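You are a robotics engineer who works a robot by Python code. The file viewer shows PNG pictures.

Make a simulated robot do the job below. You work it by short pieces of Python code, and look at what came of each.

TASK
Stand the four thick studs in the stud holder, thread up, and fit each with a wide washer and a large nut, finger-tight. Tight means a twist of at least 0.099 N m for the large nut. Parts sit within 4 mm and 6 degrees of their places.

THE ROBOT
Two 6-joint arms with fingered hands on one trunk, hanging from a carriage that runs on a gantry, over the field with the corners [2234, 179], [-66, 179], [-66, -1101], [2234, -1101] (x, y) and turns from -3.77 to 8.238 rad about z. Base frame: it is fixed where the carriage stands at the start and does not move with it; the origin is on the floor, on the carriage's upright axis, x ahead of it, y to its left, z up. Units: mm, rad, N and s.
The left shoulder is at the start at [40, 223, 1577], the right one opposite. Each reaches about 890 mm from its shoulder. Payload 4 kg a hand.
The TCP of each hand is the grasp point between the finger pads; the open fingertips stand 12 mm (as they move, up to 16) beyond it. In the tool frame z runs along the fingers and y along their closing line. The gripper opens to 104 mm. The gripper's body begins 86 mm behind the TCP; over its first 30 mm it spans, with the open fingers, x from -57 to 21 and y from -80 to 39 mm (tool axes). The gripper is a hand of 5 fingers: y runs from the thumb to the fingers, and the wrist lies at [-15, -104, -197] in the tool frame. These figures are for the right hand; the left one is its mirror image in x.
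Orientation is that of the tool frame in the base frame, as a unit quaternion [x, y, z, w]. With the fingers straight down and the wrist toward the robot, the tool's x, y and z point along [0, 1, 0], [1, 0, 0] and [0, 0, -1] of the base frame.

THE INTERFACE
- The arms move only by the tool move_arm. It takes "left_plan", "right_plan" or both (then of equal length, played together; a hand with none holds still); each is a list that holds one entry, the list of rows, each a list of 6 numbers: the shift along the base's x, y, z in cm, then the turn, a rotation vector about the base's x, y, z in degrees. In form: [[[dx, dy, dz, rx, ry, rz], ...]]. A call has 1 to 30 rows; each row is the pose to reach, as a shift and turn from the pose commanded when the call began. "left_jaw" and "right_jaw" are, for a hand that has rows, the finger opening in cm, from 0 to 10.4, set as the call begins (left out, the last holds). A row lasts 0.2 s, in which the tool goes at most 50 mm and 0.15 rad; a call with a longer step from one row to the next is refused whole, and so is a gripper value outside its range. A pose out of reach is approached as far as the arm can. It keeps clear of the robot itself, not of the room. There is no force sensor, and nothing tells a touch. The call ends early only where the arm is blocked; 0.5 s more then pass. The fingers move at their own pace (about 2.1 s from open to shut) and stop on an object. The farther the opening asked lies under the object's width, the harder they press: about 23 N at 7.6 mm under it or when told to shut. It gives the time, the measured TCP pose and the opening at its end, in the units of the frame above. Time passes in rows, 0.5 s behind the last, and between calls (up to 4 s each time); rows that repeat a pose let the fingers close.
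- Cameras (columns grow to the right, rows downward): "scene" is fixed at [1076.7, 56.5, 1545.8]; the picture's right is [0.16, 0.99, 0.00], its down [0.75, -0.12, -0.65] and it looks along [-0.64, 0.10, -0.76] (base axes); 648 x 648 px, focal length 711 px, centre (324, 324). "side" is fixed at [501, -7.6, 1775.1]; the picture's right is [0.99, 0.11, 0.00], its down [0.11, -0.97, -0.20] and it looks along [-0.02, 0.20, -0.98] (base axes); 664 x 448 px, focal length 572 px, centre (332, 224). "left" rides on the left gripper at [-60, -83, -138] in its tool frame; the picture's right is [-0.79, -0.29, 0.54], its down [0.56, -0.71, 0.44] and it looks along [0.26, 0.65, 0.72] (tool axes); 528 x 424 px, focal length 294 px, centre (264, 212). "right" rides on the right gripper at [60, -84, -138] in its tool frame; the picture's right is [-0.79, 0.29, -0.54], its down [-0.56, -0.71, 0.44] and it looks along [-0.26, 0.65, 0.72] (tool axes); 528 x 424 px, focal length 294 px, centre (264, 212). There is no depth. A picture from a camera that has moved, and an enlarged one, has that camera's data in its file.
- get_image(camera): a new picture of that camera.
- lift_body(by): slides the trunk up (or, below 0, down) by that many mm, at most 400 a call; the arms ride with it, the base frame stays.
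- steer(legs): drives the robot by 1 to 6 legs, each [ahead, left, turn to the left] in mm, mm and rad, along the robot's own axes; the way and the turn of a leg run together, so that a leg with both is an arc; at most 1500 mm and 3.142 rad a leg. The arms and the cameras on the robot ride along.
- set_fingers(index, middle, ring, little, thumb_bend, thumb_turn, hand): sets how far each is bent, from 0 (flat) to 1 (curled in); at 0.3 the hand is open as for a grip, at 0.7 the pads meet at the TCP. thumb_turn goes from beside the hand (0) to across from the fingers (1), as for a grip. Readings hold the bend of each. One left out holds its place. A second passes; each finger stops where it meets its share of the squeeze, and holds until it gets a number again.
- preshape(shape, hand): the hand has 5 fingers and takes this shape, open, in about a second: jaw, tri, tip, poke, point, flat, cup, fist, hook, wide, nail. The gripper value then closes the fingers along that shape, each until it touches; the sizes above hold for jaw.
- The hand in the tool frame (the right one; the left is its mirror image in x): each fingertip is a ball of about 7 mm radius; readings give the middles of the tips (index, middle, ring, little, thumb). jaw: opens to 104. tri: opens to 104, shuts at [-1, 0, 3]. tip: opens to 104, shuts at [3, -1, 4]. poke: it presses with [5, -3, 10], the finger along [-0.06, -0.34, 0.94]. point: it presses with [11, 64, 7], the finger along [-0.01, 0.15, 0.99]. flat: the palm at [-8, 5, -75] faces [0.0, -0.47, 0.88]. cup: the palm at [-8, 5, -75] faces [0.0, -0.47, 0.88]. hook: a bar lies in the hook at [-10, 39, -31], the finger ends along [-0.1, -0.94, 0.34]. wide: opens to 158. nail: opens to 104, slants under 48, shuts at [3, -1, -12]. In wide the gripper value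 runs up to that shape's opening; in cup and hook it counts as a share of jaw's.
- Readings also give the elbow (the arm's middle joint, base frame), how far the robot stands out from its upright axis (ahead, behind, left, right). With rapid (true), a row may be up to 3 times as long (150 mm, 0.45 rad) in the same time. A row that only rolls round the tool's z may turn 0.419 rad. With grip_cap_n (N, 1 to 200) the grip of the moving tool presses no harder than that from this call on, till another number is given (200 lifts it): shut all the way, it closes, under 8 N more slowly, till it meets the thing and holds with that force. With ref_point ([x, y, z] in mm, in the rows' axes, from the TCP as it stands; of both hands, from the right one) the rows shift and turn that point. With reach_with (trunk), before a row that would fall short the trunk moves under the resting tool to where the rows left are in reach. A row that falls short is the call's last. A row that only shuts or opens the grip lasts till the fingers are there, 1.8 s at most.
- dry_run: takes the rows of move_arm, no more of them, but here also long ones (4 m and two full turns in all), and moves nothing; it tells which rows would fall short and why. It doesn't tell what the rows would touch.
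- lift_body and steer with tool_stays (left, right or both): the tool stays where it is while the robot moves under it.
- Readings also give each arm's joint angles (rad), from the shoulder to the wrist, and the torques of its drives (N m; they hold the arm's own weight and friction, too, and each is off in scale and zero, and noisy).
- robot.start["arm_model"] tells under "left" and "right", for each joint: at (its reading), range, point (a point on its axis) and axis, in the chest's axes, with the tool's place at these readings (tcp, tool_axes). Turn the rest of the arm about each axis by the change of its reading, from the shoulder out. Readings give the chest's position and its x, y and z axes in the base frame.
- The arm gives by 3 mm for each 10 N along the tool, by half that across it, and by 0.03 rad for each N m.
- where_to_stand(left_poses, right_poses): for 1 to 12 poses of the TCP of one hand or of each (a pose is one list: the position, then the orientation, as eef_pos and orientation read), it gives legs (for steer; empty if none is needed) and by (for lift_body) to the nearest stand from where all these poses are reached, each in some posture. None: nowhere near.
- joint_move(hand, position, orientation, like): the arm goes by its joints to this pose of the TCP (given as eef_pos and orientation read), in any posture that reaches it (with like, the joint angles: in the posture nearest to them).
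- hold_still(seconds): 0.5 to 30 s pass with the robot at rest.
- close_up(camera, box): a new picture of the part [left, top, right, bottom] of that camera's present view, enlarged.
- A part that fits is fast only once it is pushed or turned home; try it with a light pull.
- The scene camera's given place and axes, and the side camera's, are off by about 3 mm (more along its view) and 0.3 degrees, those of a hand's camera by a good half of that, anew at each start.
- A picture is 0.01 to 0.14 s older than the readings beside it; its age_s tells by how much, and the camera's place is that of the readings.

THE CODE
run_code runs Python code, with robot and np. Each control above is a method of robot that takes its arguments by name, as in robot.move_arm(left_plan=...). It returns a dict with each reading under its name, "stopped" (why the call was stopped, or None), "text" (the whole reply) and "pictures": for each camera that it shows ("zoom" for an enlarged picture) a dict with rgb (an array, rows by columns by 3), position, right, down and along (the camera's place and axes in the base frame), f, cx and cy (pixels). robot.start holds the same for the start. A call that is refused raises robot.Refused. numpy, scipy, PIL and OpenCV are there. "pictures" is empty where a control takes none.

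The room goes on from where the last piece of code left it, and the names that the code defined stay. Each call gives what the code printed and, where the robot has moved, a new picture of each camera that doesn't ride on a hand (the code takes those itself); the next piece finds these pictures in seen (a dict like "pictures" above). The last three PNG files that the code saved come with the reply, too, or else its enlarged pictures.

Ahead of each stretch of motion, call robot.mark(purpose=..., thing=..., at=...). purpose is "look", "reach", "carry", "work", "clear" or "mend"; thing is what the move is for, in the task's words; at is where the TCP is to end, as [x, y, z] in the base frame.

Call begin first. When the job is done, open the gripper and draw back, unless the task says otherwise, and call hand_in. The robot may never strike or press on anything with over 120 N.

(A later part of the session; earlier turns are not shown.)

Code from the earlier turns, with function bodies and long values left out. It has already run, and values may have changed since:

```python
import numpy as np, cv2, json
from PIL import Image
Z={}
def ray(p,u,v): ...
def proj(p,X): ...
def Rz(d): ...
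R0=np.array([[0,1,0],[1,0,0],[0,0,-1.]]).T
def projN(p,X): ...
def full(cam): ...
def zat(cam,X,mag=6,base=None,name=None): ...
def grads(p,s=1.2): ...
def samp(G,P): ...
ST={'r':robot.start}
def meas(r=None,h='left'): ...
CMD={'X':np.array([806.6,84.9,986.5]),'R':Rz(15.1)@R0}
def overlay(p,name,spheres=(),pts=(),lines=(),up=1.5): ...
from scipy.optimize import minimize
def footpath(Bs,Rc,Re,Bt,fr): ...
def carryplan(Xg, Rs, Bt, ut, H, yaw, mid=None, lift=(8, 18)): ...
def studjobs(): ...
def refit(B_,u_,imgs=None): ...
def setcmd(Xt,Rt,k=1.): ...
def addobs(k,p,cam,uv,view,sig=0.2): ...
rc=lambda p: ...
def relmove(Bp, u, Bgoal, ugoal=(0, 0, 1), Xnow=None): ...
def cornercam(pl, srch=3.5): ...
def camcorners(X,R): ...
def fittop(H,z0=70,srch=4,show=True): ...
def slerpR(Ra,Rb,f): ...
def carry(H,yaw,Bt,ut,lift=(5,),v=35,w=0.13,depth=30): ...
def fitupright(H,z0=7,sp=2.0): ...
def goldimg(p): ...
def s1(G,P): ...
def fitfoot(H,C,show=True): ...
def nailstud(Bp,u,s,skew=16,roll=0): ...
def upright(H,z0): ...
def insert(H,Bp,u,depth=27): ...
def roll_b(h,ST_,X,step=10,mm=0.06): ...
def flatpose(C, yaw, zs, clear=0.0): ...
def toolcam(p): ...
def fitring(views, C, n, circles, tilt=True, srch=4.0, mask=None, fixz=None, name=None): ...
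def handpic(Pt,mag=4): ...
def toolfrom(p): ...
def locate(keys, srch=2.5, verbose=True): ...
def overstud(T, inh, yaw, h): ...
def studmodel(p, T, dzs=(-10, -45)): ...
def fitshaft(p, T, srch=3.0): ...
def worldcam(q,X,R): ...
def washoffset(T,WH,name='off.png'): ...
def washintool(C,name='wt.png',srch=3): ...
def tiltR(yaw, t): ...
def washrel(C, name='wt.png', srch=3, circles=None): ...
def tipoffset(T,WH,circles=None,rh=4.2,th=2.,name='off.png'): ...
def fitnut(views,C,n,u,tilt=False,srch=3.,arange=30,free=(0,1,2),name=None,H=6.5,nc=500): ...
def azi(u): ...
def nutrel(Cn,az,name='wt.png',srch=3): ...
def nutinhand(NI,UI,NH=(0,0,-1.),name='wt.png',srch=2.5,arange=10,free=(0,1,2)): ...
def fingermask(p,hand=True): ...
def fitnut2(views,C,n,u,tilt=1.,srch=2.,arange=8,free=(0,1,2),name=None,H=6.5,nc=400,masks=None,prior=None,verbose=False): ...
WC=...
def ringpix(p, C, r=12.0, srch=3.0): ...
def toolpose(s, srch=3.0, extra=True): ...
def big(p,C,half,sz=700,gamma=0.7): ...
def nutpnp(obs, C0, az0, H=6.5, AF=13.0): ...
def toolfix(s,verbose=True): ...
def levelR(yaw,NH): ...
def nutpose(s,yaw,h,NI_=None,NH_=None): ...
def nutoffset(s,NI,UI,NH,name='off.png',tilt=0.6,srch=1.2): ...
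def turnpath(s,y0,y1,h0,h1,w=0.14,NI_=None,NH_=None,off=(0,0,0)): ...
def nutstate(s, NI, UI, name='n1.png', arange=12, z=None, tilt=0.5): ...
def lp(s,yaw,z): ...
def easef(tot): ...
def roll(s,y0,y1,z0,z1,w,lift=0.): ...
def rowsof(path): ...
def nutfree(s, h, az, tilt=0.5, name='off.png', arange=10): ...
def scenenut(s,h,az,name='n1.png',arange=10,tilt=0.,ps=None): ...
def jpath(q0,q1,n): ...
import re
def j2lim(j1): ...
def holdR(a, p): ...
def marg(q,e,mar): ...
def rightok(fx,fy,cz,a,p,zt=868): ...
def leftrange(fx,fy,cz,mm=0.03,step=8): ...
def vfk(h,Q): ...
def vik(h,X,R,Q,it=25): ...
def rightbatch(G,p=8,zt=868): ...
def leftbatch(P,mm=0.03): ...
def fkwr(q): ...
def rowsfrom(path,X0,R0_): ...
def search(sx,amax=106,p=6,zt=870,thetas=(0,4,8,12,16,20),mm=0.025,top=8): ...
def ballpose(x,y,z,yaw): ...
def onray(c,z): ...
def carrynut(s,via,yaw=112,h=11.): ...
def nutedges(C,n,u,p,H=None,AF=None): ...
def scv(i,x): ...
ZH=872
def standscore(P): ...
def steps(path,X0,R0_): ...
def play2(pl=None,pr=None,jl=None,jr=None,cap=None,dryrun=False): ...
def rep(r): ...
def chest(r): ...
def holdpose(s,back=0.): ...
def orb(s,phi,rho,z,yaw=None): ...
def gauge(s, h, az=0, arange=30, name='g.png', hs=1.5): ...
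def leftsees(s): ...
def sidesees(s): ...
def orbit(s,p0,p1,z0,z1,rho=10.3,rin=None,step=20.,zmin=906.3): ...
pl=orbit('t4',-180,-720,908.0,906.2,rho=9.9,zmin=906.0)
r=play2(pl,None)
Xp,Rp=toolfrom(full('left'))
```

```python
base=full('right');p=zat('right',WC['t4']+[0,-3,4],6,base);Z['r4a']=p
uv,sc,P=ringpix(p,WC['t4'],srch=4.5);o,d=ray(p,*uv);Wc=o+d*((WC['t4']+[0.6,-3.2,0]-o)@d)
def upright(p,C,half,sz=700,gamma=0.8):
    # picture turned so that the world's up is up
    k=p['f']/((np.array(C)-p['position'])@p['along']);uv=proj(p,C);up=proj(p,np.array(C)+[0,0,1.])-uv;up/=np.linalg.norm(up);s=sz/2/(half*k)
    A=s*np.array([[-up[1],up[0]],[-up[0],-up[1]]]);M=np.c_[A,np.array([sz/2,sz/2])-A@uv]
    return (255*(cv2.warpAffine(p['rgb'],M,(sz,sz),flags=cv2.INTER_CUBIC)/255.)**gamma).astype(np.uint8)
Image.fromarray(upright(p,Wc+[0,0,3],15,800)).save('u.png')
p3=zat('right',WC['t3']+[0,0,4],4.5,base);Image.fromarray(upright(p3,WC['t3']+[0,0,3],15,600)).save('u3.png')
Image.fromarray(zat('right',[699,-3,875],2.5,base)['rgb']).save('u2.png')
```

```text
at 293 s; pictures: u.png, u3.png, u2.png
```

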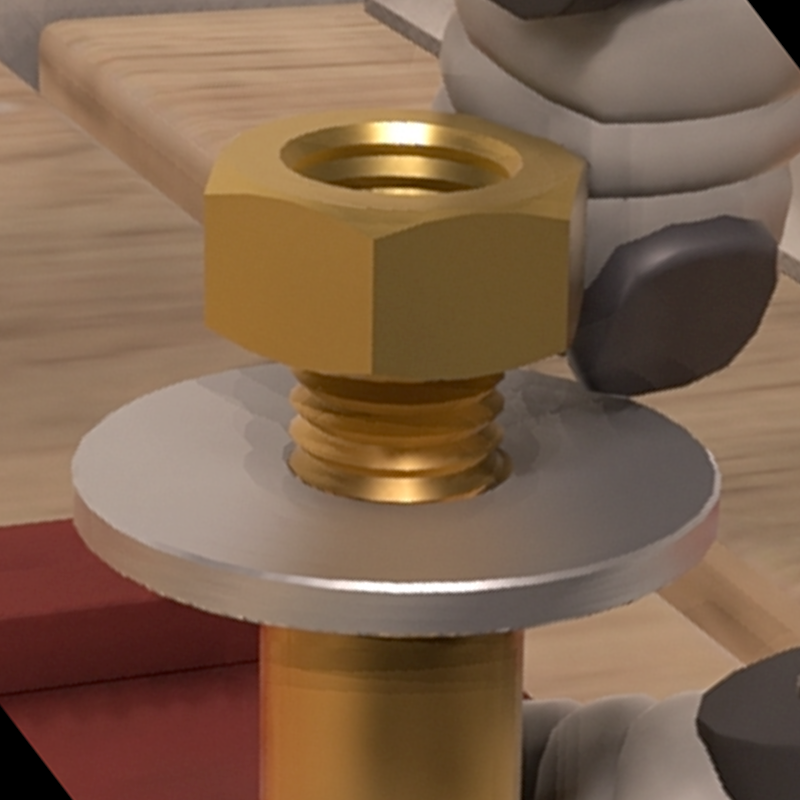

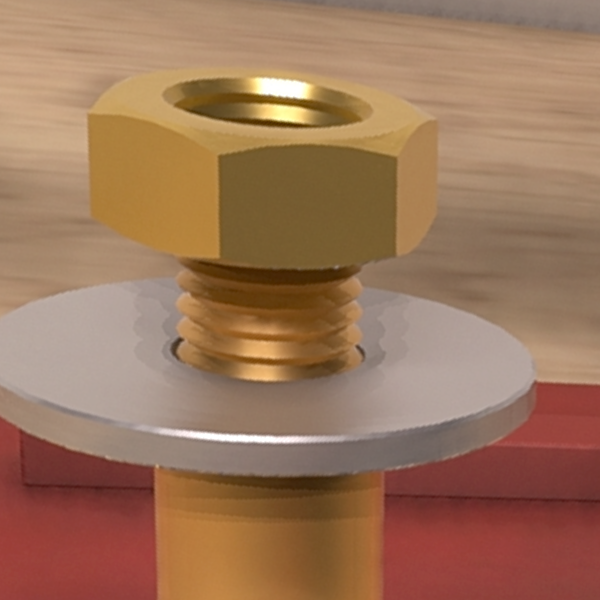

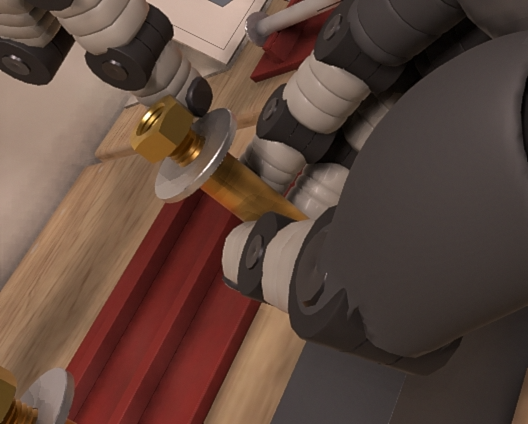

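```python
PM=np.array([-3.0,-1.8,3.3]);LEAN=dict(t4=np.array([0.6,-2.4,0]))
def lp(s,yaw,zb):
    # tip shape: the balls' middles at height zb on both sides of the nut
    R=Rz(yaw)@R0;return np.array([WC[s][0],WC[s][1],zb])+LEAN.get(s,0)-R@PM,R
X0=CMD['X'].copy();Xh,Rh=lp('t4',-60,928)
pl=[(X0+[3,1,2],CMD['R']),(X0+[3,1,12],Rz(-72)@R0),((X0+Xh)/2+[0,0,8],Rz(-66)@R0),(Xh,Rh)]
robot.mark(purpose='reach',thing='large nut',at=[float(a) for a in lp('t4',-22,907)[0]])
r=play2(pl,None)
r=robot.preshape(shape='tip',hand='left');ST['r']=r;print(r['left_fingertips'])
for ys in(np.arange(-55,20,3.),np.arange(-65,-180,-4.)):
    t=robot.dry_run(left_plan=[rowsof([lp('t4',y,906) for y in ys])])['text'].split('\n')[0];m=re.search(r'\(row (\d+): ([^;]*);',t);print((ys[int(m.group(1))-1],m.group(2)) if m else t)
```

```text
t 294.9 left [703.2  -6.4 930.2] err [-0.3  -0.84 -1.1 ] rot [ 0.14 -0.08  0.27] w 0.0 J [0.442, -0.065, 0.0, 1.588, 0.487, -1.656, -0.895]
t 294.9 right [701.1  -4.6 873.1] err [ 0.23  0.83 -1.03] rot [-0.03 -0.42  0.04] w 4.2 J [0.651, -0.248, 0.0, 0.457, 1.573, -0.911, -0.564]
[[-11.0, 56.4, 3.7], [9.6, -3.7, -46.6], [25.7, -6.8, -54.8], [42.1, -10.0, -61.7], [-1.4, -57.0, 1.7]]
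(np.float64(-22.0), "the arm would meet the robot's body")
(np.float64(-161.0), 'the arm is stretched')
at 296 s; pictures: scene, side
```

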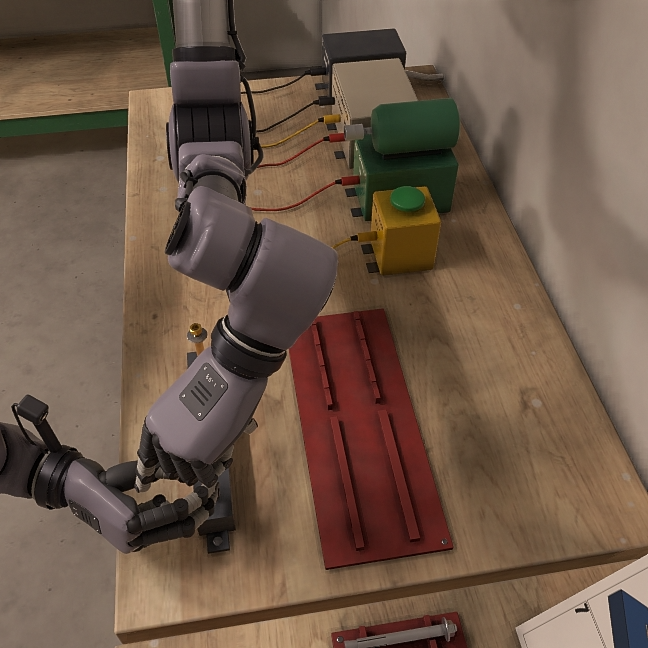

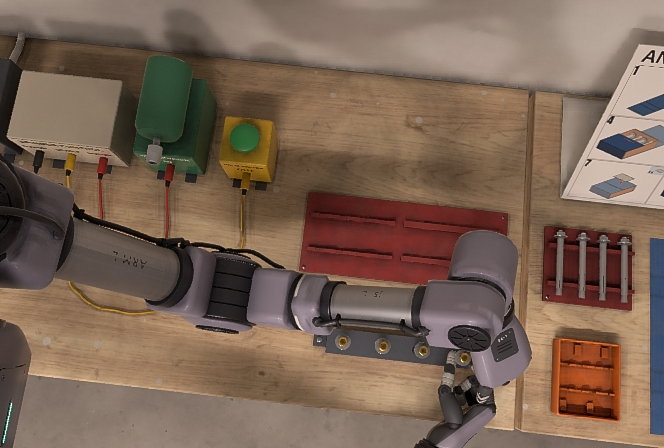

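```python
GA={}
def gauge(s,h,az=30,arange=30,name='g.png',hs=1.2,tag=None):
    # washer, shaft and nut fitted together in the right hand's camera
    base=full('right');C0=WC[s]+LEAN.get(s,0);p=zat('right',C0+[0,0,3],5,base);uv,sc,P=ringpix(p,C0,srch=4.5)
    o,d=ray(p,*uv);W0=o+d*((C0-o)@d);side=np.cross(d,[0,0,1.]);side/=np.linalg.norm(side);fw=np.cross([0,0,1.],side)
    gx,gy=grads(p,1.2);k=p['f']/((W0-o)@p['along'])
    def frame(x): n=np.array([0,0,1.])+side*x[3]/12+fw*x[4]/12;return W0+side*x[0]+np.array([0,0,x[1]])+d*x[2]*5,n/np.linalg.norm(n)
    th=np.linspace(0,2*np.pi,72,endpoint=False)
    def wedges(x):
        W,n=frame(x);a=side-n*(side@n);a/=np.linalg.norm(a);b=np.cross(n,a);e=np.cos(th)[:,None]*a+np.sin(th)[:,None]*b;t=np.cross(n,e);near=np.sin(th)<-0.15;vis=(np.sin(th)<0.75)
        zs=np.linspace(-8,-18,10)[:,None]
        return np.vstack([(W+12*e)[vis],(W+12*e-2*n)[near],W+5*a+zs*n,W-5*a+zs*n]),np.vstack([t[vis],t[near],np.tile(n,(20,1))])
    def es(Q,Tn,GX,GY,c):
        U=projN(p,Q);t=projN(p,Q+0.1*Tn)-U;t/=np.linalg.norm(t,axis=1)[:,None]+1e-9;return np.tanh(np.linalg.norm(samp(GX,U)*t[:,1:2]-samp(GY,U)*t[:,0:1],axis=-1)/c)
    def nm(f,x,stp): return minimize(f,x,method='Nelder-Mead',options=dict(initial_simplex=np.vstack([x,x+np.diag(stp)]),xatol=0.01,fatol=1e-4))
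    rng=np.random.default_rng(0);fw_=lambda x:-es(*wedges(x),gx,gy,0.05).mean()
    c=sorted([rng.normal(0,1,5)*[0.4,0.4,0.6,0.4,0.4] for _ in range(300)],key=fw_)[:4];bw_=min([nm(fw_,x,[0.15]*5) for x in c],key=lambda r:r.fun);W,n=frame(bw_.x)
    gi=goldimg(p);g=((gi>0.42)&(cv2.GaussianBlur(p['rgb'][...,1].astype(float)/(p['rgb'][...,0]+1.),(0,0),1)>0.5)).astype(np.uint8);g=cv2.dilate(g,np.ones((7,7),np.uint8))[...,None];GX,GY=gx*g,gy*g
    def ne(x): a=np.radians(x[1]);return nutedges(W+n*x[0]+side*x[2],n,np.array([np.cos(a),np.sin(a),0]),p)
    fn=lambda x:-es(*ne(x),GX,GY,0.05).sum()/110
    c=sorted([np.array([hh,aa,ss]) for hh in np.arange(max(6.0,h-hs),h+hs+.01,0.3) for aa in np.arange(az-arange,az+arange,4.) for ss in(-0.3,0,0.3)],key=fn)[:4];b=min([nm(fn,x,[0.15,2,0.15]) for x in c],key=lambda r:r.fun);x=b.x
    q=dict(p);im=p['rgb'].copy()
    for U in projN(p,np.vstack([ne(x)[0],wedges(bw_.x)[0]])):
        if 0<=U[0]<im.shape[1]-1 and 0<=U[1]<im.shape[0]-1: im[int(round(U[1])),int(round(U[0]))]=(0,255,0)
    q['rgb']=im;out=upright(q,W+[0,0,2.5],15,560)
    if name: Image.fromarray(out).save(name)
    if tag: GA[tag]=(p,W,n,x)
    print('gauge',s,'height %.2f az %.1f side %.2f sc %.2f washer sc %.2f'%(x[0],x[1]%60,x[2],-b.fun,-bw_.fun),'axis',n);return x[0],x[1]%60,out
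h,az,_=gauge('t4',11.9,tag='a');b=sidesees('t4');print(ST['r']['right_fingertips'])
```

```text
gauge t4 height 11.92 az 28.9 side -0.04 sc 0.72 washer sc 0.97 axis [ 0.01 -0.03  1.  ]
side sees washer off [ 1.44 -2.74] sc 0.76
[[6.4, 7.4, 2.8], [-9.9, 7.3, 3.7], [-26.2, -3.9, -66.7], [-42.6, -6.9, -70.2], [0.3, -10.7, 1.8]]
at 296 s; pictures: g.png
```

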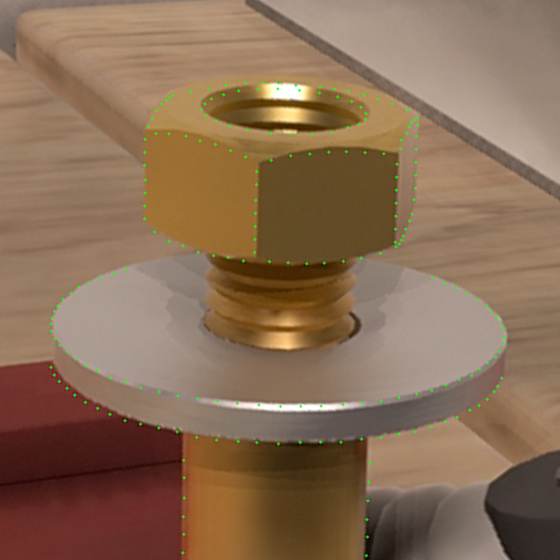

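```python
XR,RR=meas(h='right');S4=np.array([699.4+1.0,-3.1-1.9,ZH]);print(RR.T@(S4-XR))
pd=zat('side',S4+[0,-8,0],6);b=big(pd,S4,35,800);sp=[(XR+RR@np.array(t),7) for t in np.array(ST['r']['right_fingertips'])[[0,1,4]]]
b['rgb']=b['show'];overlay(b,'d_r.png',spheres=sp+[(S4,5)],up=1)
Xp,Rp=toolfrom(full('left'));p=worldcam(toolcam(zat('left',S4,3.5)),Xp,Rp);overlay(p,'hp.png',spheres=sp+[(S4,5)],up=1.5)
```

```text
[-1.11 -0.88 -0.06]
at 296 s; pictures: d_r.png, hp.png
```

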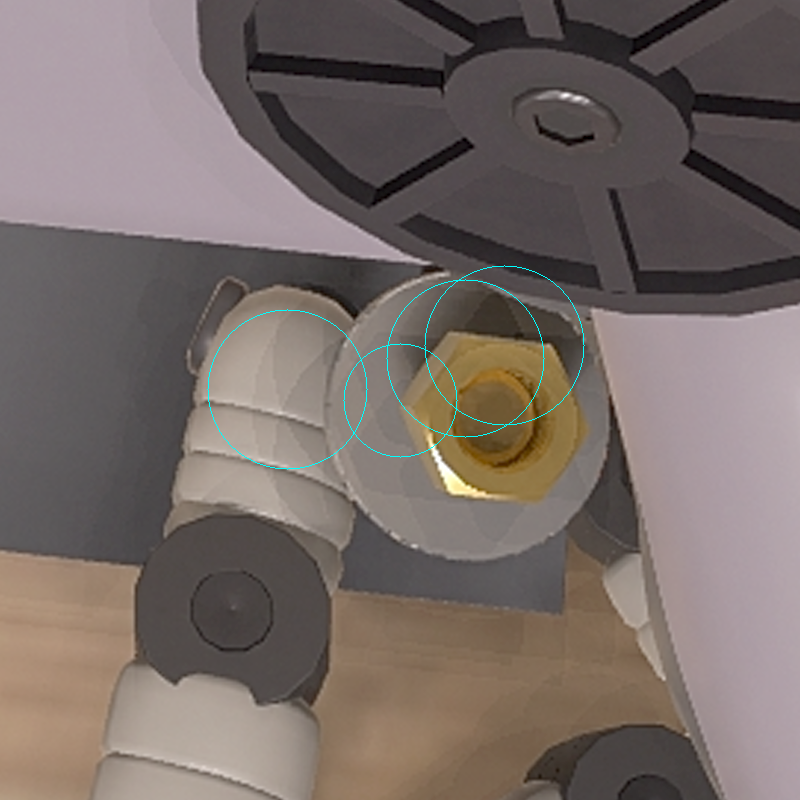

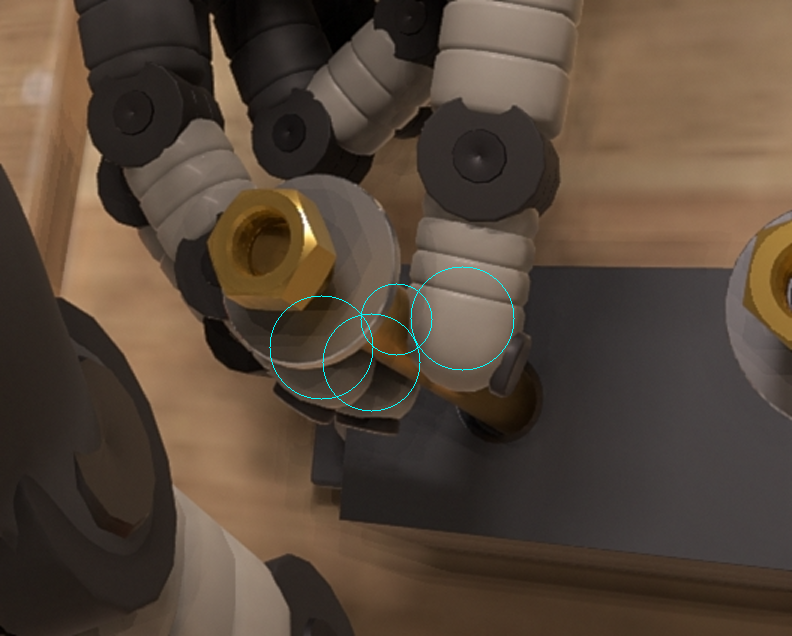

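```python
LEAN['t4']=np.array([1.4,-2.8,0])
X0=CMD['X'].copy();pl=[lp('t4',y,z) for y,z in((-56,928),(-49,928),(-42,927),(-35,926),(-30,924),(-27,921),(-26,916),(-26,911),(-26,908),(-26,907.3))]
if play2(pl,None,dryrun=True): r=play2(pl,None,jl=25);print(r['left_fingertips'])
```

```text
DRY every row is in reach
t: 297.7
left_eef_pos: [702.8, -4.3, 921.2]
left_orientation: [0.851, 0.525, -0.001, 0.0]
left_gripper_width: 26.9
left_shape: tip
left_bend: [0.65, 0.93, 0.95, 0.97, 0.58, 1.0]
left_fingertips: [[-6.9, 14.4, 4.0], [9.6, -4.1, -47.8], [26.4, -7.0, -56.4], [42.4, -9.9, -62.0], [0.7, -23.5, 2.5]]
left_joint angles: [0.314, -0.201, 0.0, 1.691, 0.084, -1.428, -0.454]
left_joint torques: [14.34, -2.97, 0.75, 6.74, -0.41, 0.55, 0.1]
left_elbow: [320.2, -6.9, 1030.5]
left hand out of reach, approached as far as the arm can: row 7 (row 7: the arm would meet the robot's body; short by 3.0 mm and 0.017 rad)
right_eef_pos: [701.2, -4.6, 873.1]
right_orientation: [0.47, 0.59, 0.413, -0.511]
right_gripper_width: 4.2
right_shape: tri
right_bend: [0.71, 0.7, 1.0, 1.0, 0.66, 1.0]
right_fingertips: [[6.4, 7.4, 2.8], [-9.9, 7.3, 3.7], [-26.2, -3.9, -66.7], [-42.6, -6.9, -70.2], [0.3, -10.7, 1.8]]
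right_joint angles: [0.653, -0.248, 0.0, 0.456, 1.573, -0.911, -0.564]
right_joint torques: [16.91, -3.58, 0.33, 6.35, 0.75, -0.54, 0.12]
right_elbow: [412.8, -299.6, 1096.9]
left joints allow a turn about the tool's z of: [1.571, 0.0]
trunk travel left (down, up): [-517.0, 283.0]
robot x, y, heading: [146.6, -162.2, 0.008]
stands out: [616.0, 94.0, 289.0, 290.0]
chest position: [147.3, -162.3, 1344.6]
chest axes: [[1.0, 0.0049, 0.0], [-0.0049, 1.0, 0.0003], [0.0, -0.0003, 1.0]]
Traceback (most recent call last):
  File "code236", line 4, in <module>
    if play2(pl,None,dryrun=True): r=play2(pl,None,jl=25);print(r['left_fingertips'])
                                     ~~~~~^^^^^^^^^^^^^^^
  File "code218", line 15, in play2
    print(r['text']);raise RuntimeError(str(r['stopped'])+str(short))
                     ^^^^^^^^^^^^^^^^^^^^^^^^^^^^^^^^^^^^^^^^^^^^^^^^
RuntimeError: None["left hand out of reach, approached as far as the arm can: row 7 (row 7: the arm would meet the robot's body; short by 3.0 mm and 0.017 rad)"]
at 298 s; pictures: scene, side
```

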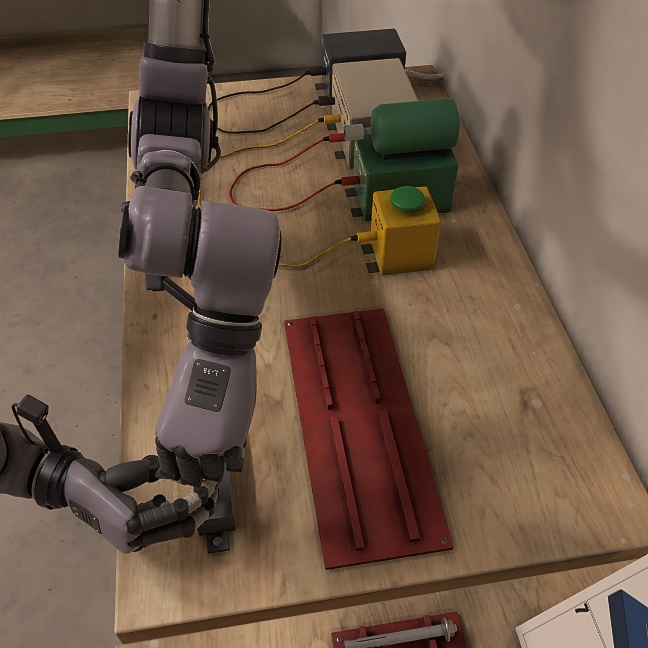

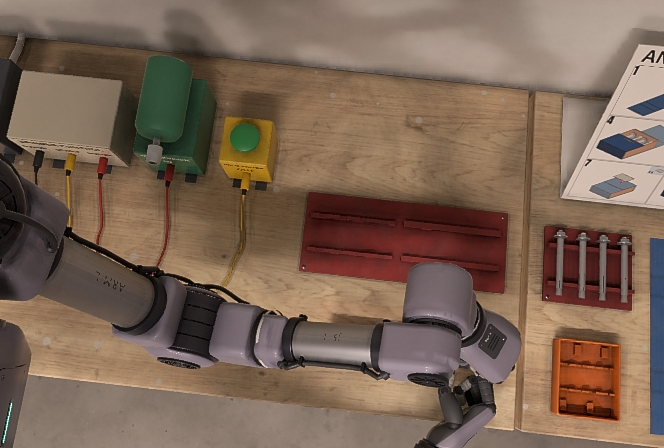

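```python
def nutinpinch(s,h,az,name='n1.png'):
    base=full('left');Xp,Rp=toolfrom(base);C=WC[s]+LEAN.get(s,0)+[0,0,h];pw=worldcam(toolcam(zat('left',C-[0,0,2],5,base)),Xp,Rp)
    c,nn,uu,q,_=fitnut2([pw],C,[0,0,1],[np.cos(np.radians(az)),np.sin(np.radians(az)),0],tilt=0,srch=3,arange=8,free=(0,1),nc=500,name=None)
    t=Rp.T@(c-Xp);print('nut top in tool',t,'az %.1f'%(azi(uu)%60),'sc %.2f'%q,'tips',np.array(ST['r']['left_fingertips'])[[0,4]].tolist())
    b=big(pw,c,24,620);b['rgb']=b['show'];overlay(b,name,spheres=[(Xp+Rp@np.array(ST['r']['left_fingertips'][i]),7) for i in(0,4)],pts=list(nutedges(c,nn,uu,b)[0]),up=1);return t
t=nutinpinch('t4',11.9,28.9)
```

```text
nut top in tool [-2.   -0.9  12.48] az 27.6 sc 0.49 tips [[-6.9, 14.4, 4.0], [0.7, -23.5, 2.5]]
at 298 s; pictures: n1.png
```

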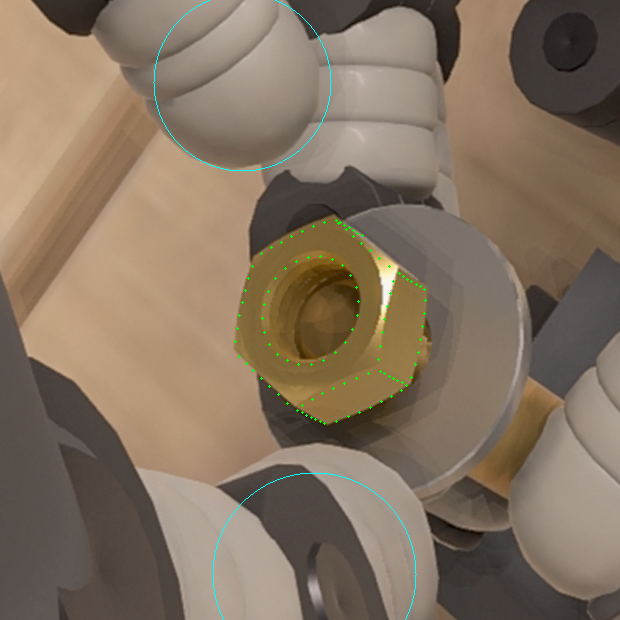

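```python
pl=[lp('t4',y,z) for y,z in((-30,914.5),(-32,910),(-32,907.3))]
if play2(pl,None,dryrun=True): r=play2(pl,None);print(r['left_fingertips'])
t=nutinpinch('t4',11.9,28.9)
```

```text
DRY every row is in reach
t 298.8 left [703.7  -4.6 910.2] err [-0.22 -0.29 -0.4 ] rot [0.04 0.16 0.31] w 24.7 J [0.321, -0.173, 0.0, 1.658, 0.159, -1.424, -0.531]
t 298.8 right [701.2  -4.6 873.1] err [ 0.33  0.83 -1.03] rot [-0.03 -0.42  0.04] w 3.3 J [0.653, -0.248, 0.0, 0.456, 1.573, -0.911, -0.564]
[[-7.3, 18.0, 3.9], [9.3, -3.5, -47.2], [26.4, -7.0, -56.4], [41.5, -9.4, -62.0], [-0.6, -21.0, 3.0]]
nut top in tool [-2.67 -1.77 -0.24] az 28.7 sc 0.56 tips [[-7.3, 18.0, 3.9], [-0.6, -21.0, 3.0]]
at 299 s; pictures: scene, side, n1.png
```

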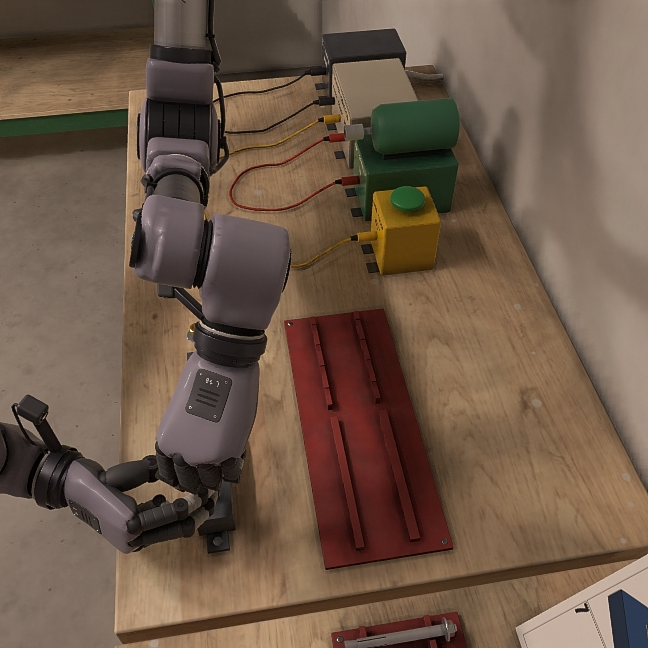

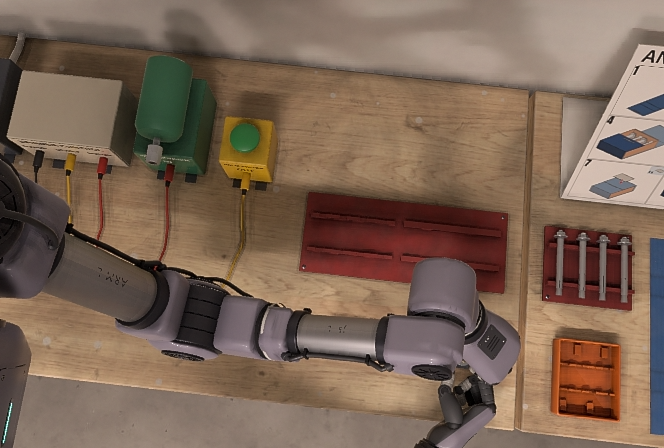

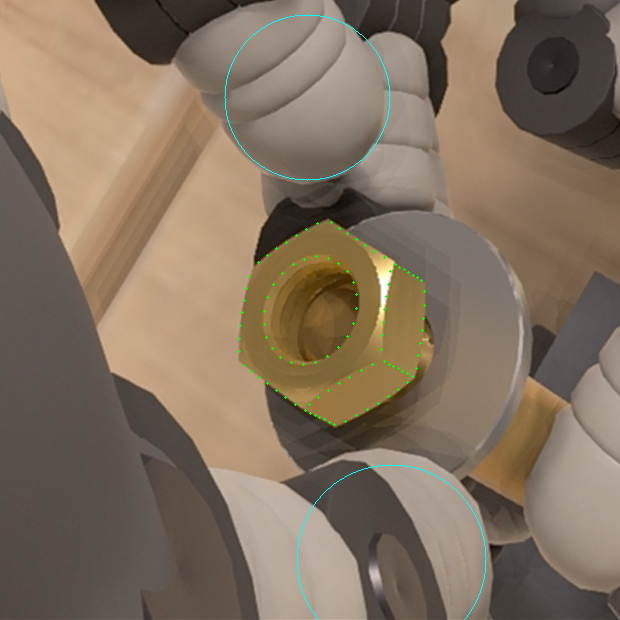

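```python
robot.mark(purpose='work',thing='large nut',at=[float(a) for a in lp('t4',-150,906.9)[0]])
r=play2([(CMD['X'],CMD['R'])],None,jl=0,cap=8);print(r['left_fingertips'][0],r['left_fingertips'][4])
pl=roll('t4',-32,-150,907.3,906.9,0.2)
if play2(pl,None,dryrun=True): r=play2(pl,None);print(r['left_fingertips'][0],r['left_fingertips'][4],r['right_fingertips'])
```

```text
t 299.9 left [703.7  -4.6 910. ] err [-0.22 -0.29 -0.6 ] rot [0.04 0.16 0.31] w 8.9 J [0.319, -0.171, 0.0, 1.658, 0.159, -1.424, -0.531]
t 299.9 right [701.2  -4.7 873.1] err [ 0.33  0.73 -1.03] rot [-0.03 -0.42  0.04] w 3.0 J [0.651, -0.248, 0.0, 0.456, 1.574, -0.911, -0.564]
[-5.9, 8.4, 4.4] [0.2, -15.1, 2.4]
DRY every row is in reach
t 302.8 left [701.2  -8.4 909.9] err [ 0.46  1.   -0.3 ] rot [-0.3   0.17 -0.  ] w 10.4 J [1.028, -0.141, 0.0, 0.435, 0.335, -1.977, -2.429]
t 302.8 right [702.5  -3.4 873.6] err [ 1.63  2.03 -0.53] rot [-0.03 -0.42  0.04] w 2.6 J [0.653, -0.248, 0.0, 0.456, 1.574, -0.909, -0.564]
[-6.1, 8.5, 4.6] [0.5, -14.0, 2.0] [[5.9, 6.5, 3.6], [-9.9, 7.3, 3.7], [-26.2, -3.9, -66.7], [-42.6, -6.9, -70.2], [0.3, -10.7, 1.8]]
at 303 s; pictures: scene, side
```

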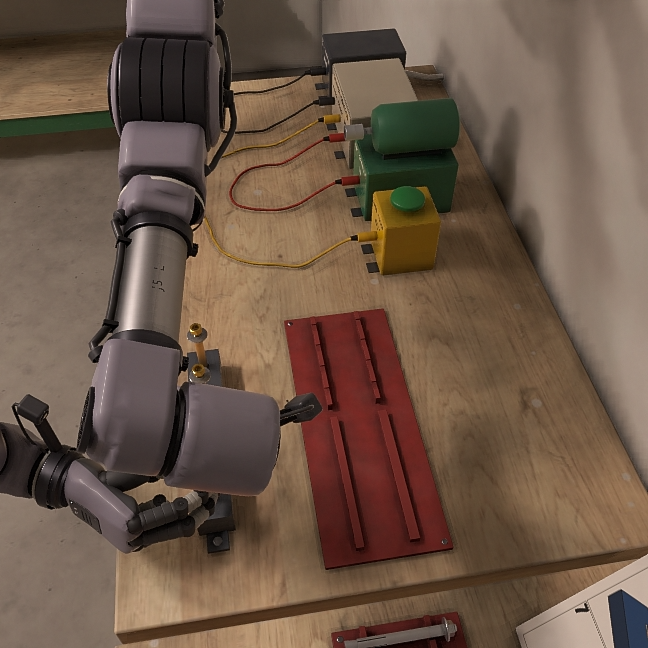

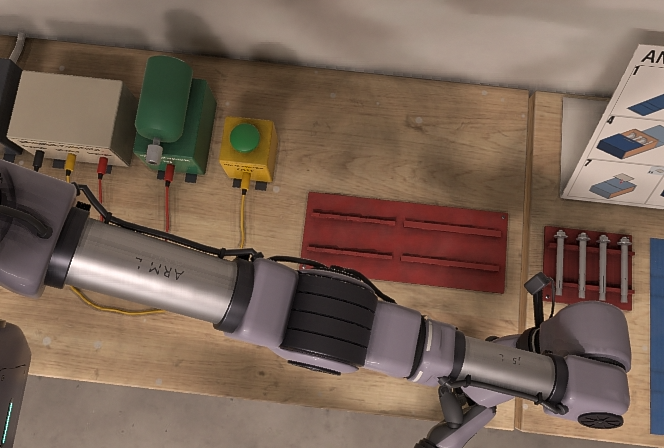

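```python
h,az,_=gauge('t4',11.6,tag='b',hs=0.9)
t=nutinpinch('t4',h,az)
```

```text
gauge t4 height 10.40 az 28.6 side -0.08 sc 0.54 washer sc 0.85 axis [-0.01 -0.06  1.  ]
nut top in tool [-1.36 -0.56  2.26] az 23.6 sc 0.51 tips [[-6.1, 8.5, 4.6], [0.5, -14.0, 2.0]]
at 303 s; pictures: g.png, n1.png
```

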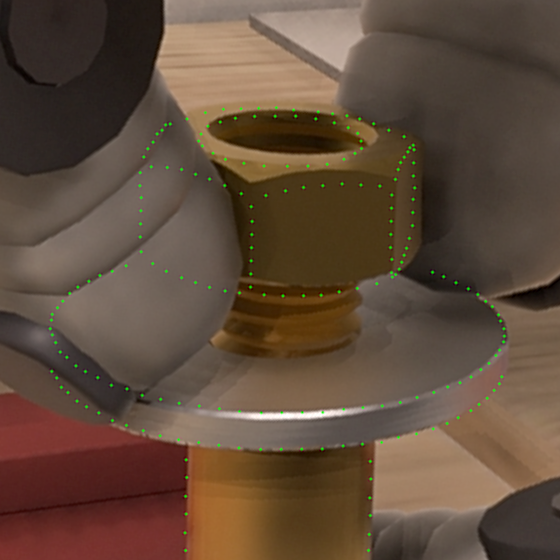

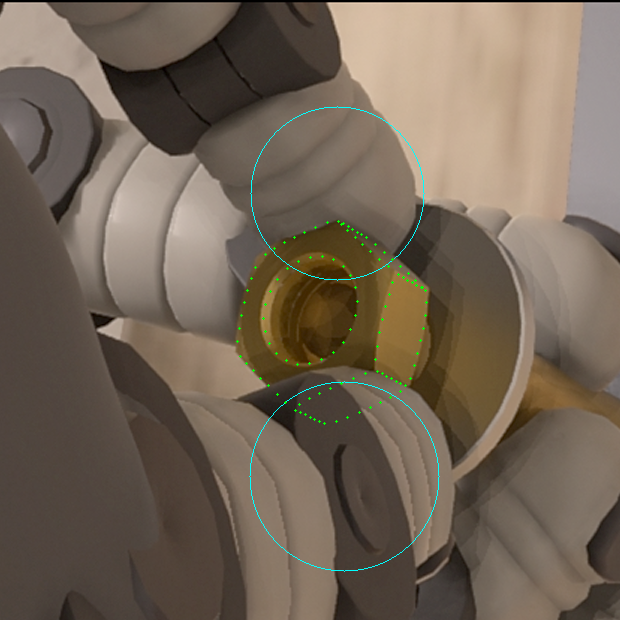

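```python
r=play2([(CMD['X'],CMD['R'])],None,jl=22)
r=play2(roll('t4',-150,-100,906.9,906.9,0.3),None);print(r['left_fingertips'][0],r['left_fingertips'][4])
```

```text
t 304.3 left [700.6  -7.  910.6] err [-0.14  2.4   0.4 ] rot [ 0.  0. -0.] w 22.4 J [1.028, -0.141, 0.0, 0.436, 0.335, -1.977, -2.428]
t 304.3 right [702.5  -3.8 873.5] err [ 1.63  1.63 -0.63] rot [-0.03 -0.42  0.04] w 2.6 J [0.653, -0.248, 0.0, 0.457, 1.574, -0.913, -0.564]
t 305.5 left [702.9  -5.6 911. ] err [-0.54  2.59  0.8 ] rot [0.26 0.32 0.13] w 22.4 J [0.663, -0.038, 0.0, 1.18, 0.641, -1.888, -1.527]
t 305.5 right [702.4  -3.8 873.4] err [ 1.53  1.63 -0.73] rot [-0.03 -0.42  0.04] w 2.6 J [0.653, -0.248, 0.0, 0.456, 1.573, -0.913, -0.564]
[-7.4, 16.6, 4.9] [-0.1, -18.7, 2.8]
at 305 s; pictures: scene, side
```

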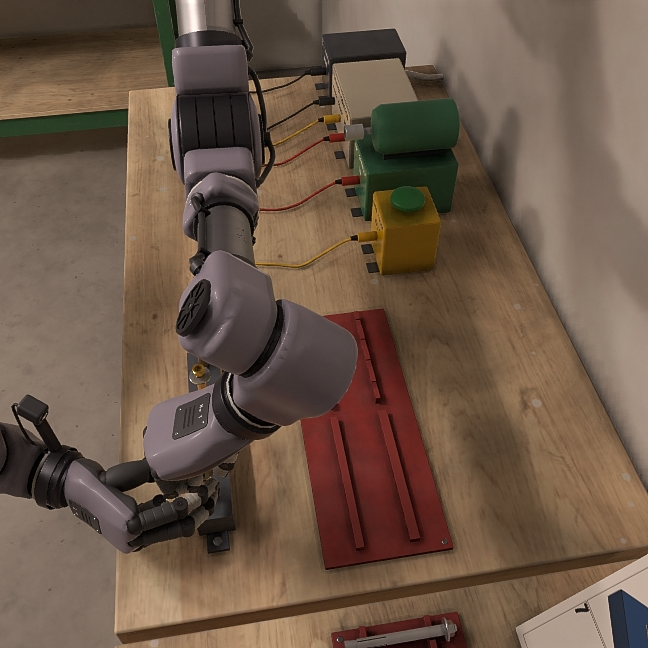

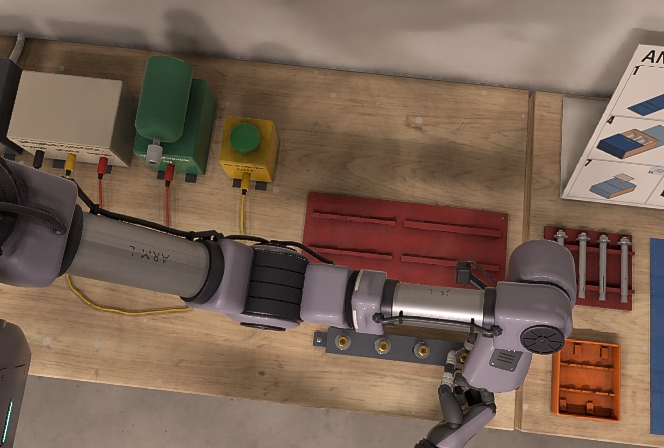

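```python
h,az,_=gauge('t4',11.3,tag='b',hs=0.9)
t=nutinpinch('t4',h,az)
```

```text
gauge t4 height 10.40 az 0.0 side -0.30 sc 0.00 washer sc 0.88 axis [ 0.01 -0.03  1.  ]
nut top in tool [-1.35  2.15  2.33] az 11.6 sc 0.38 tips [[-7.4, 16.6, 4.9], [-0.1, -18.7, 2.8]]
at 305 s; pictures: g.png, n1.png
```

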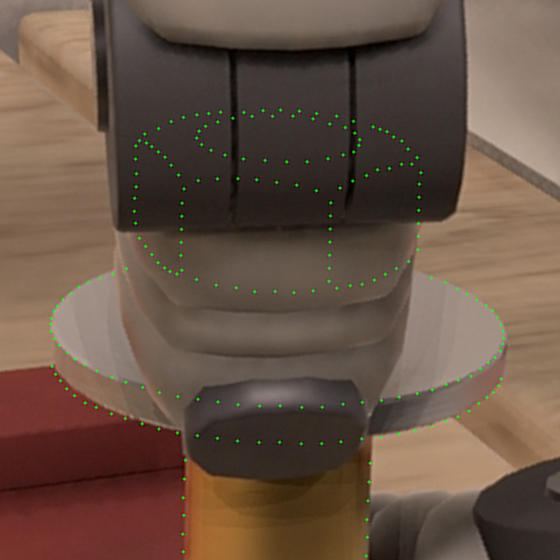

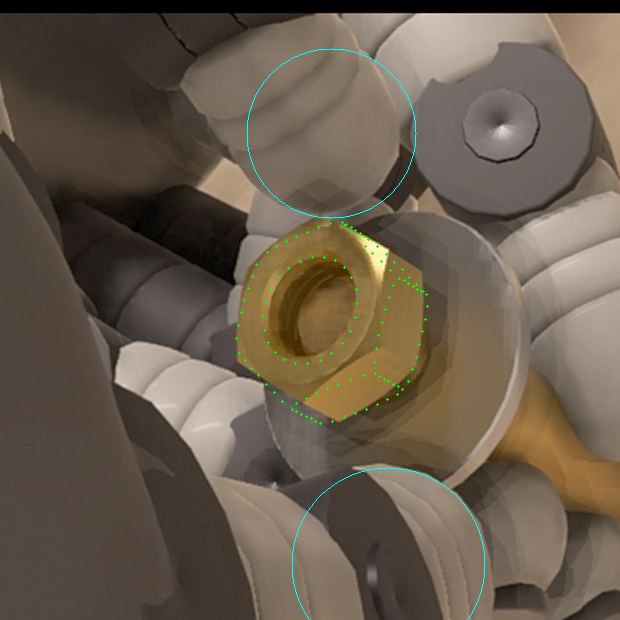

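```python
r=play2(roll('t4',-100,-33,906.9,906.9,0.3),None);print(r['left_fingertips'][0],r['left_fingertips'][4])
```

```text
t 306.9 left [705.4  -3.  911.1] err [1.46 1.36 0.9 ] rot [-0.41  0.04  0.39] w 22.4 J [0.323, -0.159, 0.0, 1.656, 0.187, -1.426, -0.538]
t 306.9 right [702.4  -3.7 873.3] err [ 1.53  1.73 -0.83] rot [-0.03 -0.42  0.04] w 2.2 J [0.653, -0.248, 0.0, 0.456, 1.574, -0.913, -0.565]
[-7.4, 16.6, 4.9] [-0.1, -18.7, 2.8]
at 307 s; pictures: scene, side
```

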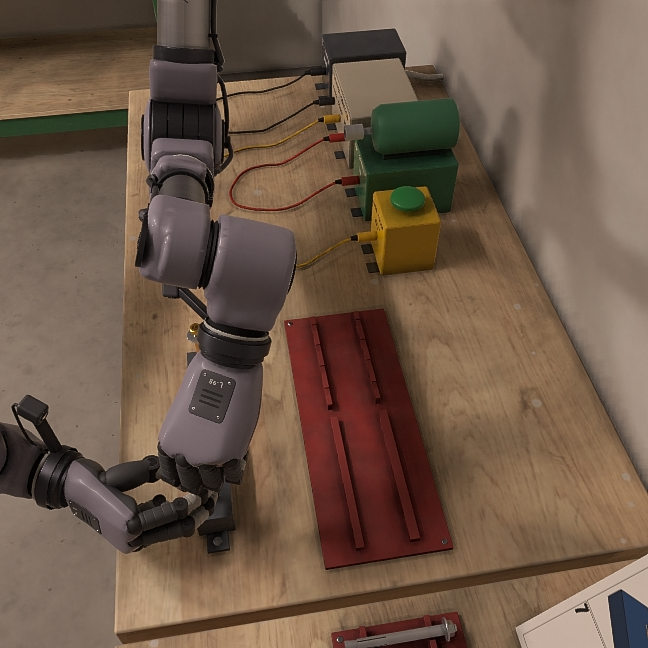

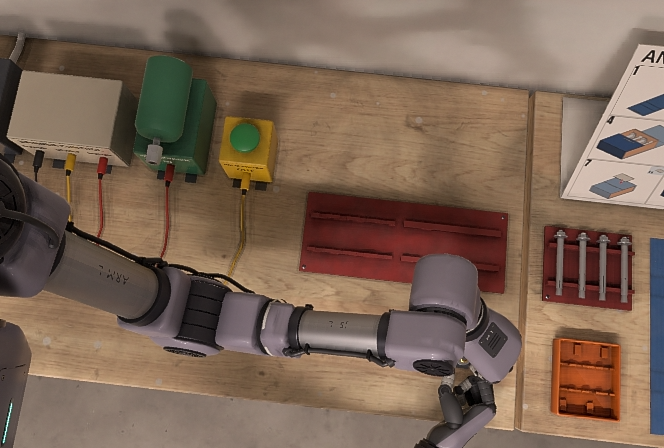

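```python
h,az,_=gauge('t4',11.3,tag='b',hs=0.9)
t=nutinpinch('t4',h,az)
```

```text
gauge t4 height 11.45 az 23.6 side 0.23 sc 0.72 washer sc 0.96 axis [ 0.   -0.04  1.  ]
nut top in tool [-4.78 -1.69  1.05] az 23.8 sc 0.52 tips [[-7.4, 16.6, 4.9], [-0.1, -18.7, 2.8]]
at 307 s; pictures: g.png, n1.png
```

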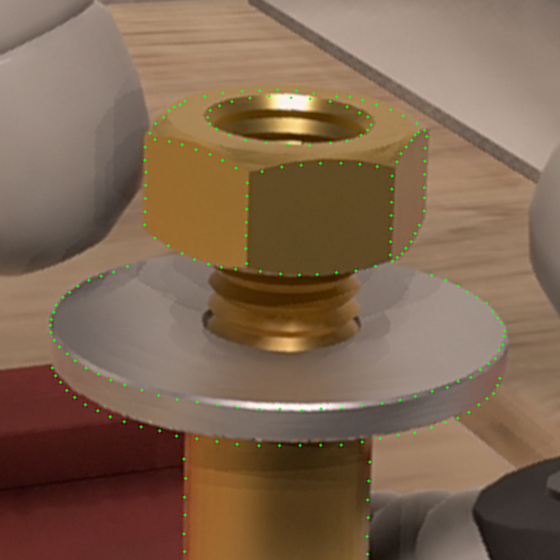

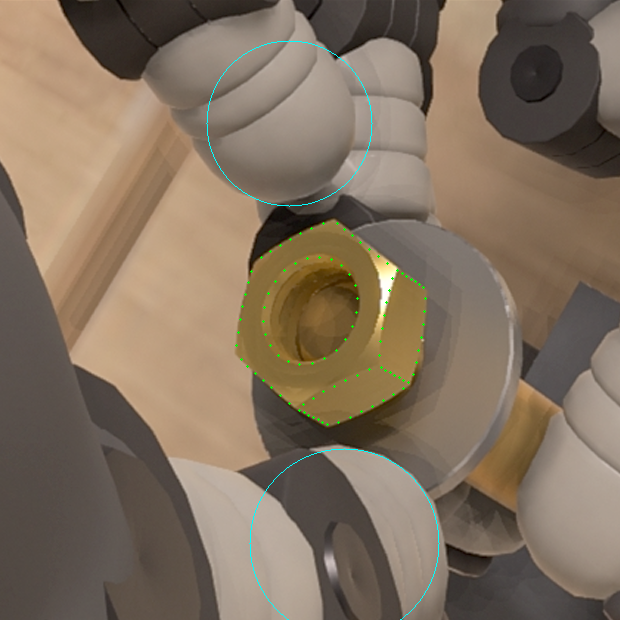

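```python
def wipes(s,n,yaw=-50,zb=906.8,a=13.5,b=8.,per=12,lead=True,end=True):
    # the hand loops so that the index and the thumb brush the nut clockwise in turn
    X,R=lp(s,yaw,zb);ey=R@Rz(12.4)@np.array([0,1.,0]);ex=R@Rz(12.4)@np.array([1.,0,0]);out=[]
    if lead: out.append((X+ex*a*0.55,slerpR(CMD['R'],R,0.35)));out.append((X+ex*a+ey*1.5,slerpR(CMD['R'],R,0.7)));out.append((X+ex*a,R))
    for k in range(1,int(round(n*per))+1):
        t=2*np.pi*k/per;out.append((X+ex*a*np.cos(t)-ey*b*np.sin(t),R))
    return out
pl=wipes('t4',2)
print(len(pl),steps(pl,CMD['X'],CMD['R']))
if play2(pl,None,dryrun=True): r=play2(pl,None,jl=16);print(r['left_fingertips'][0],r['left_fingertips'][4],r['right_fingertips'])
```

```text
27 (np.float64(7.316179142793765), np.float64(0.1038470904936626))
DRY every row is in reach
t 312.6 left [717.7   2.6 911.2] err [1.48 1.7  1.1 ] rot [-0.04  0.11  0.24] w 18.0 J [0.422, -0.07, 0.0, 1.546, 0.412, -1.524, -0.784]
t 312.6 right [702.1  -3.3 873.2] err [ 1.23  2.13 -0.93] rot [-0.03 -0.42  0.04] w 3.6 J [0.651, -0.248, 0.0, 0.456, 1.574, -0.911, -0.565]
[-6.2, 13.2, 4.0] [0.4, -16.1, 2.7] [[6.1, 6.7, 2.7], [-9.9, 7.3, 3.7], [-26.2, -3.9, -66.7], [-42.6, -6.9, -70.2], [0.3, -10.7, 1.8]]
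at 313 s; pictures: scene, side
```

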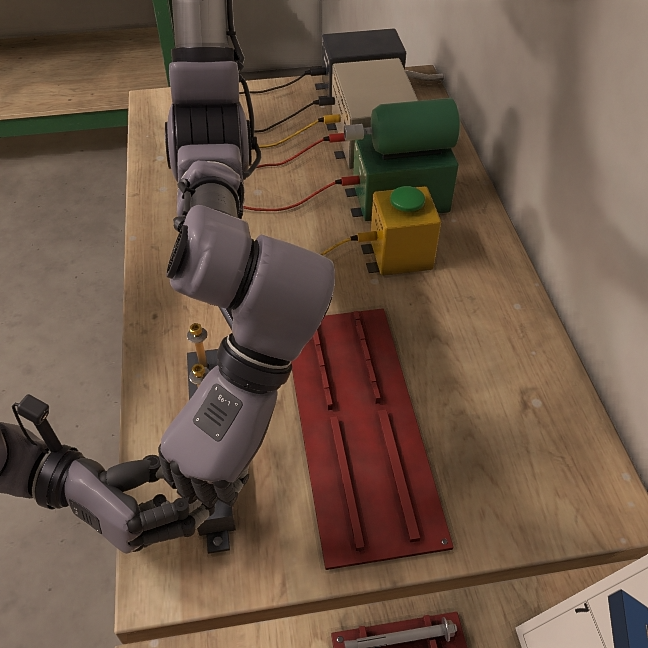

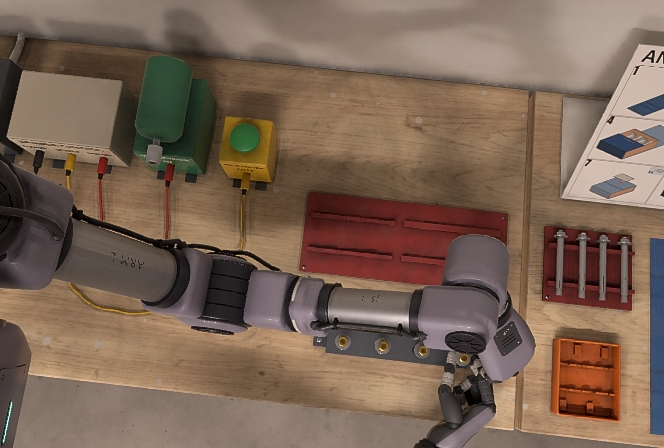

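```python
h,az,_=gauge('t4',10.4,tag='c',hs=1.5)
```

```text
gauge t4 height 11.36 az 9.1 side 0.40 sc 0.86 washer sc 0.96 axis [-0.   -0.03  1.  ]
at 313 s; pictures: g.png
```

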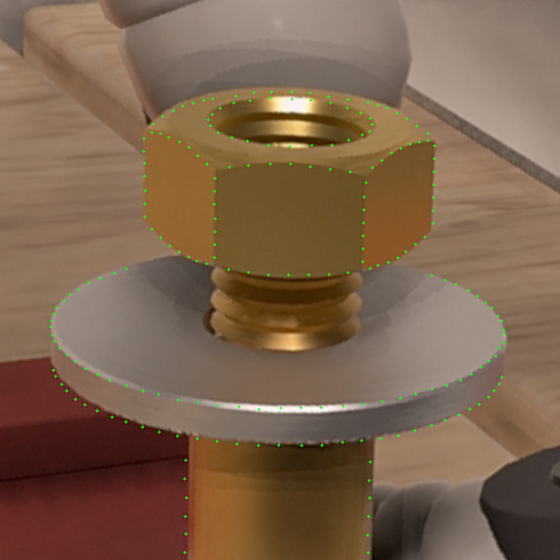

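```python
H={'t4':11.36,'t3':13.0,'t2':13.0,'t1':13.0};AZ={'t4':9.1,'t3':47.,'t2':46.,'t1':35.}
def zball(s,h): return max(905.3,WC[s][2]+h-1.9)
def stroke(s,y0=-32,y1=-152,cap=8,w=0.3,wb=0.38,op=22,ynext=None,back=True):
    h=H[s];dh=1.25*abs(y1-y0)/360;za,zb=zball(s,h),zball(s,h-dh)
    r=play2(pl=[(CMD['X'].copy(),CMD['R'].copy())]+roll(s,y0,y1,za,zb,w),jl=0,cap=cap);wd=r['left_gripper_width'];H[s]=max(6.5,h-dh)
    if back: play2(pl=[(CMD['X'].copy(),CMD['R'].copy())]+roll(s,y1,y0 if ynext is None else ynext,zb,zb,wb),jl=op)
    return wd
robot.mark(purpose='work',thing='large nut',at=[float(v) for v in lp('t4',-32,906.9)[0]])
X0,R0_=CMD['X'].copy(),CMD['R'].copy();X1,R1=lp('t4',-32,zball('t4',H['t4']))
pl=[(X0+(X1-X0)*a,Rz(-50+18*a)@R0) for a in(0.12,0.45,0.8,1.0)]
print(steps(pl,X0,R0_))
r=play2(pl=pl,jl=23)
h,az,img=gauge('t4',11.3,az=10,arange=30)
```

```text
(np.float64(4.676679513670935), np.float64(0.10995574287564275))
t 313.9 left [704.3  -3.3 910.7] err [0.38 1.01 0.54] rot [-0.31  0.09  0.05] w 23.9 J [0.321, -0.162, 0.0, 1.658, 0.176, -1.424, -0.529]
t 313.9 right [702.1  -3.3 873.3] err [ 1.23  2.13 -0.83] rot [-0.03 -0.42  0.04] w 3.6 J [0.653, -0.248, 0.0, 0.456, 1.574, -0.911, -0.565]
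gauge t4 height 11.20 az 8.4 side 0.28 sc 0.86 washer sc 0.95 axis [ 0.01 -0.04  1.  ]
at 314 s; pictures: scene, side, g.png
```

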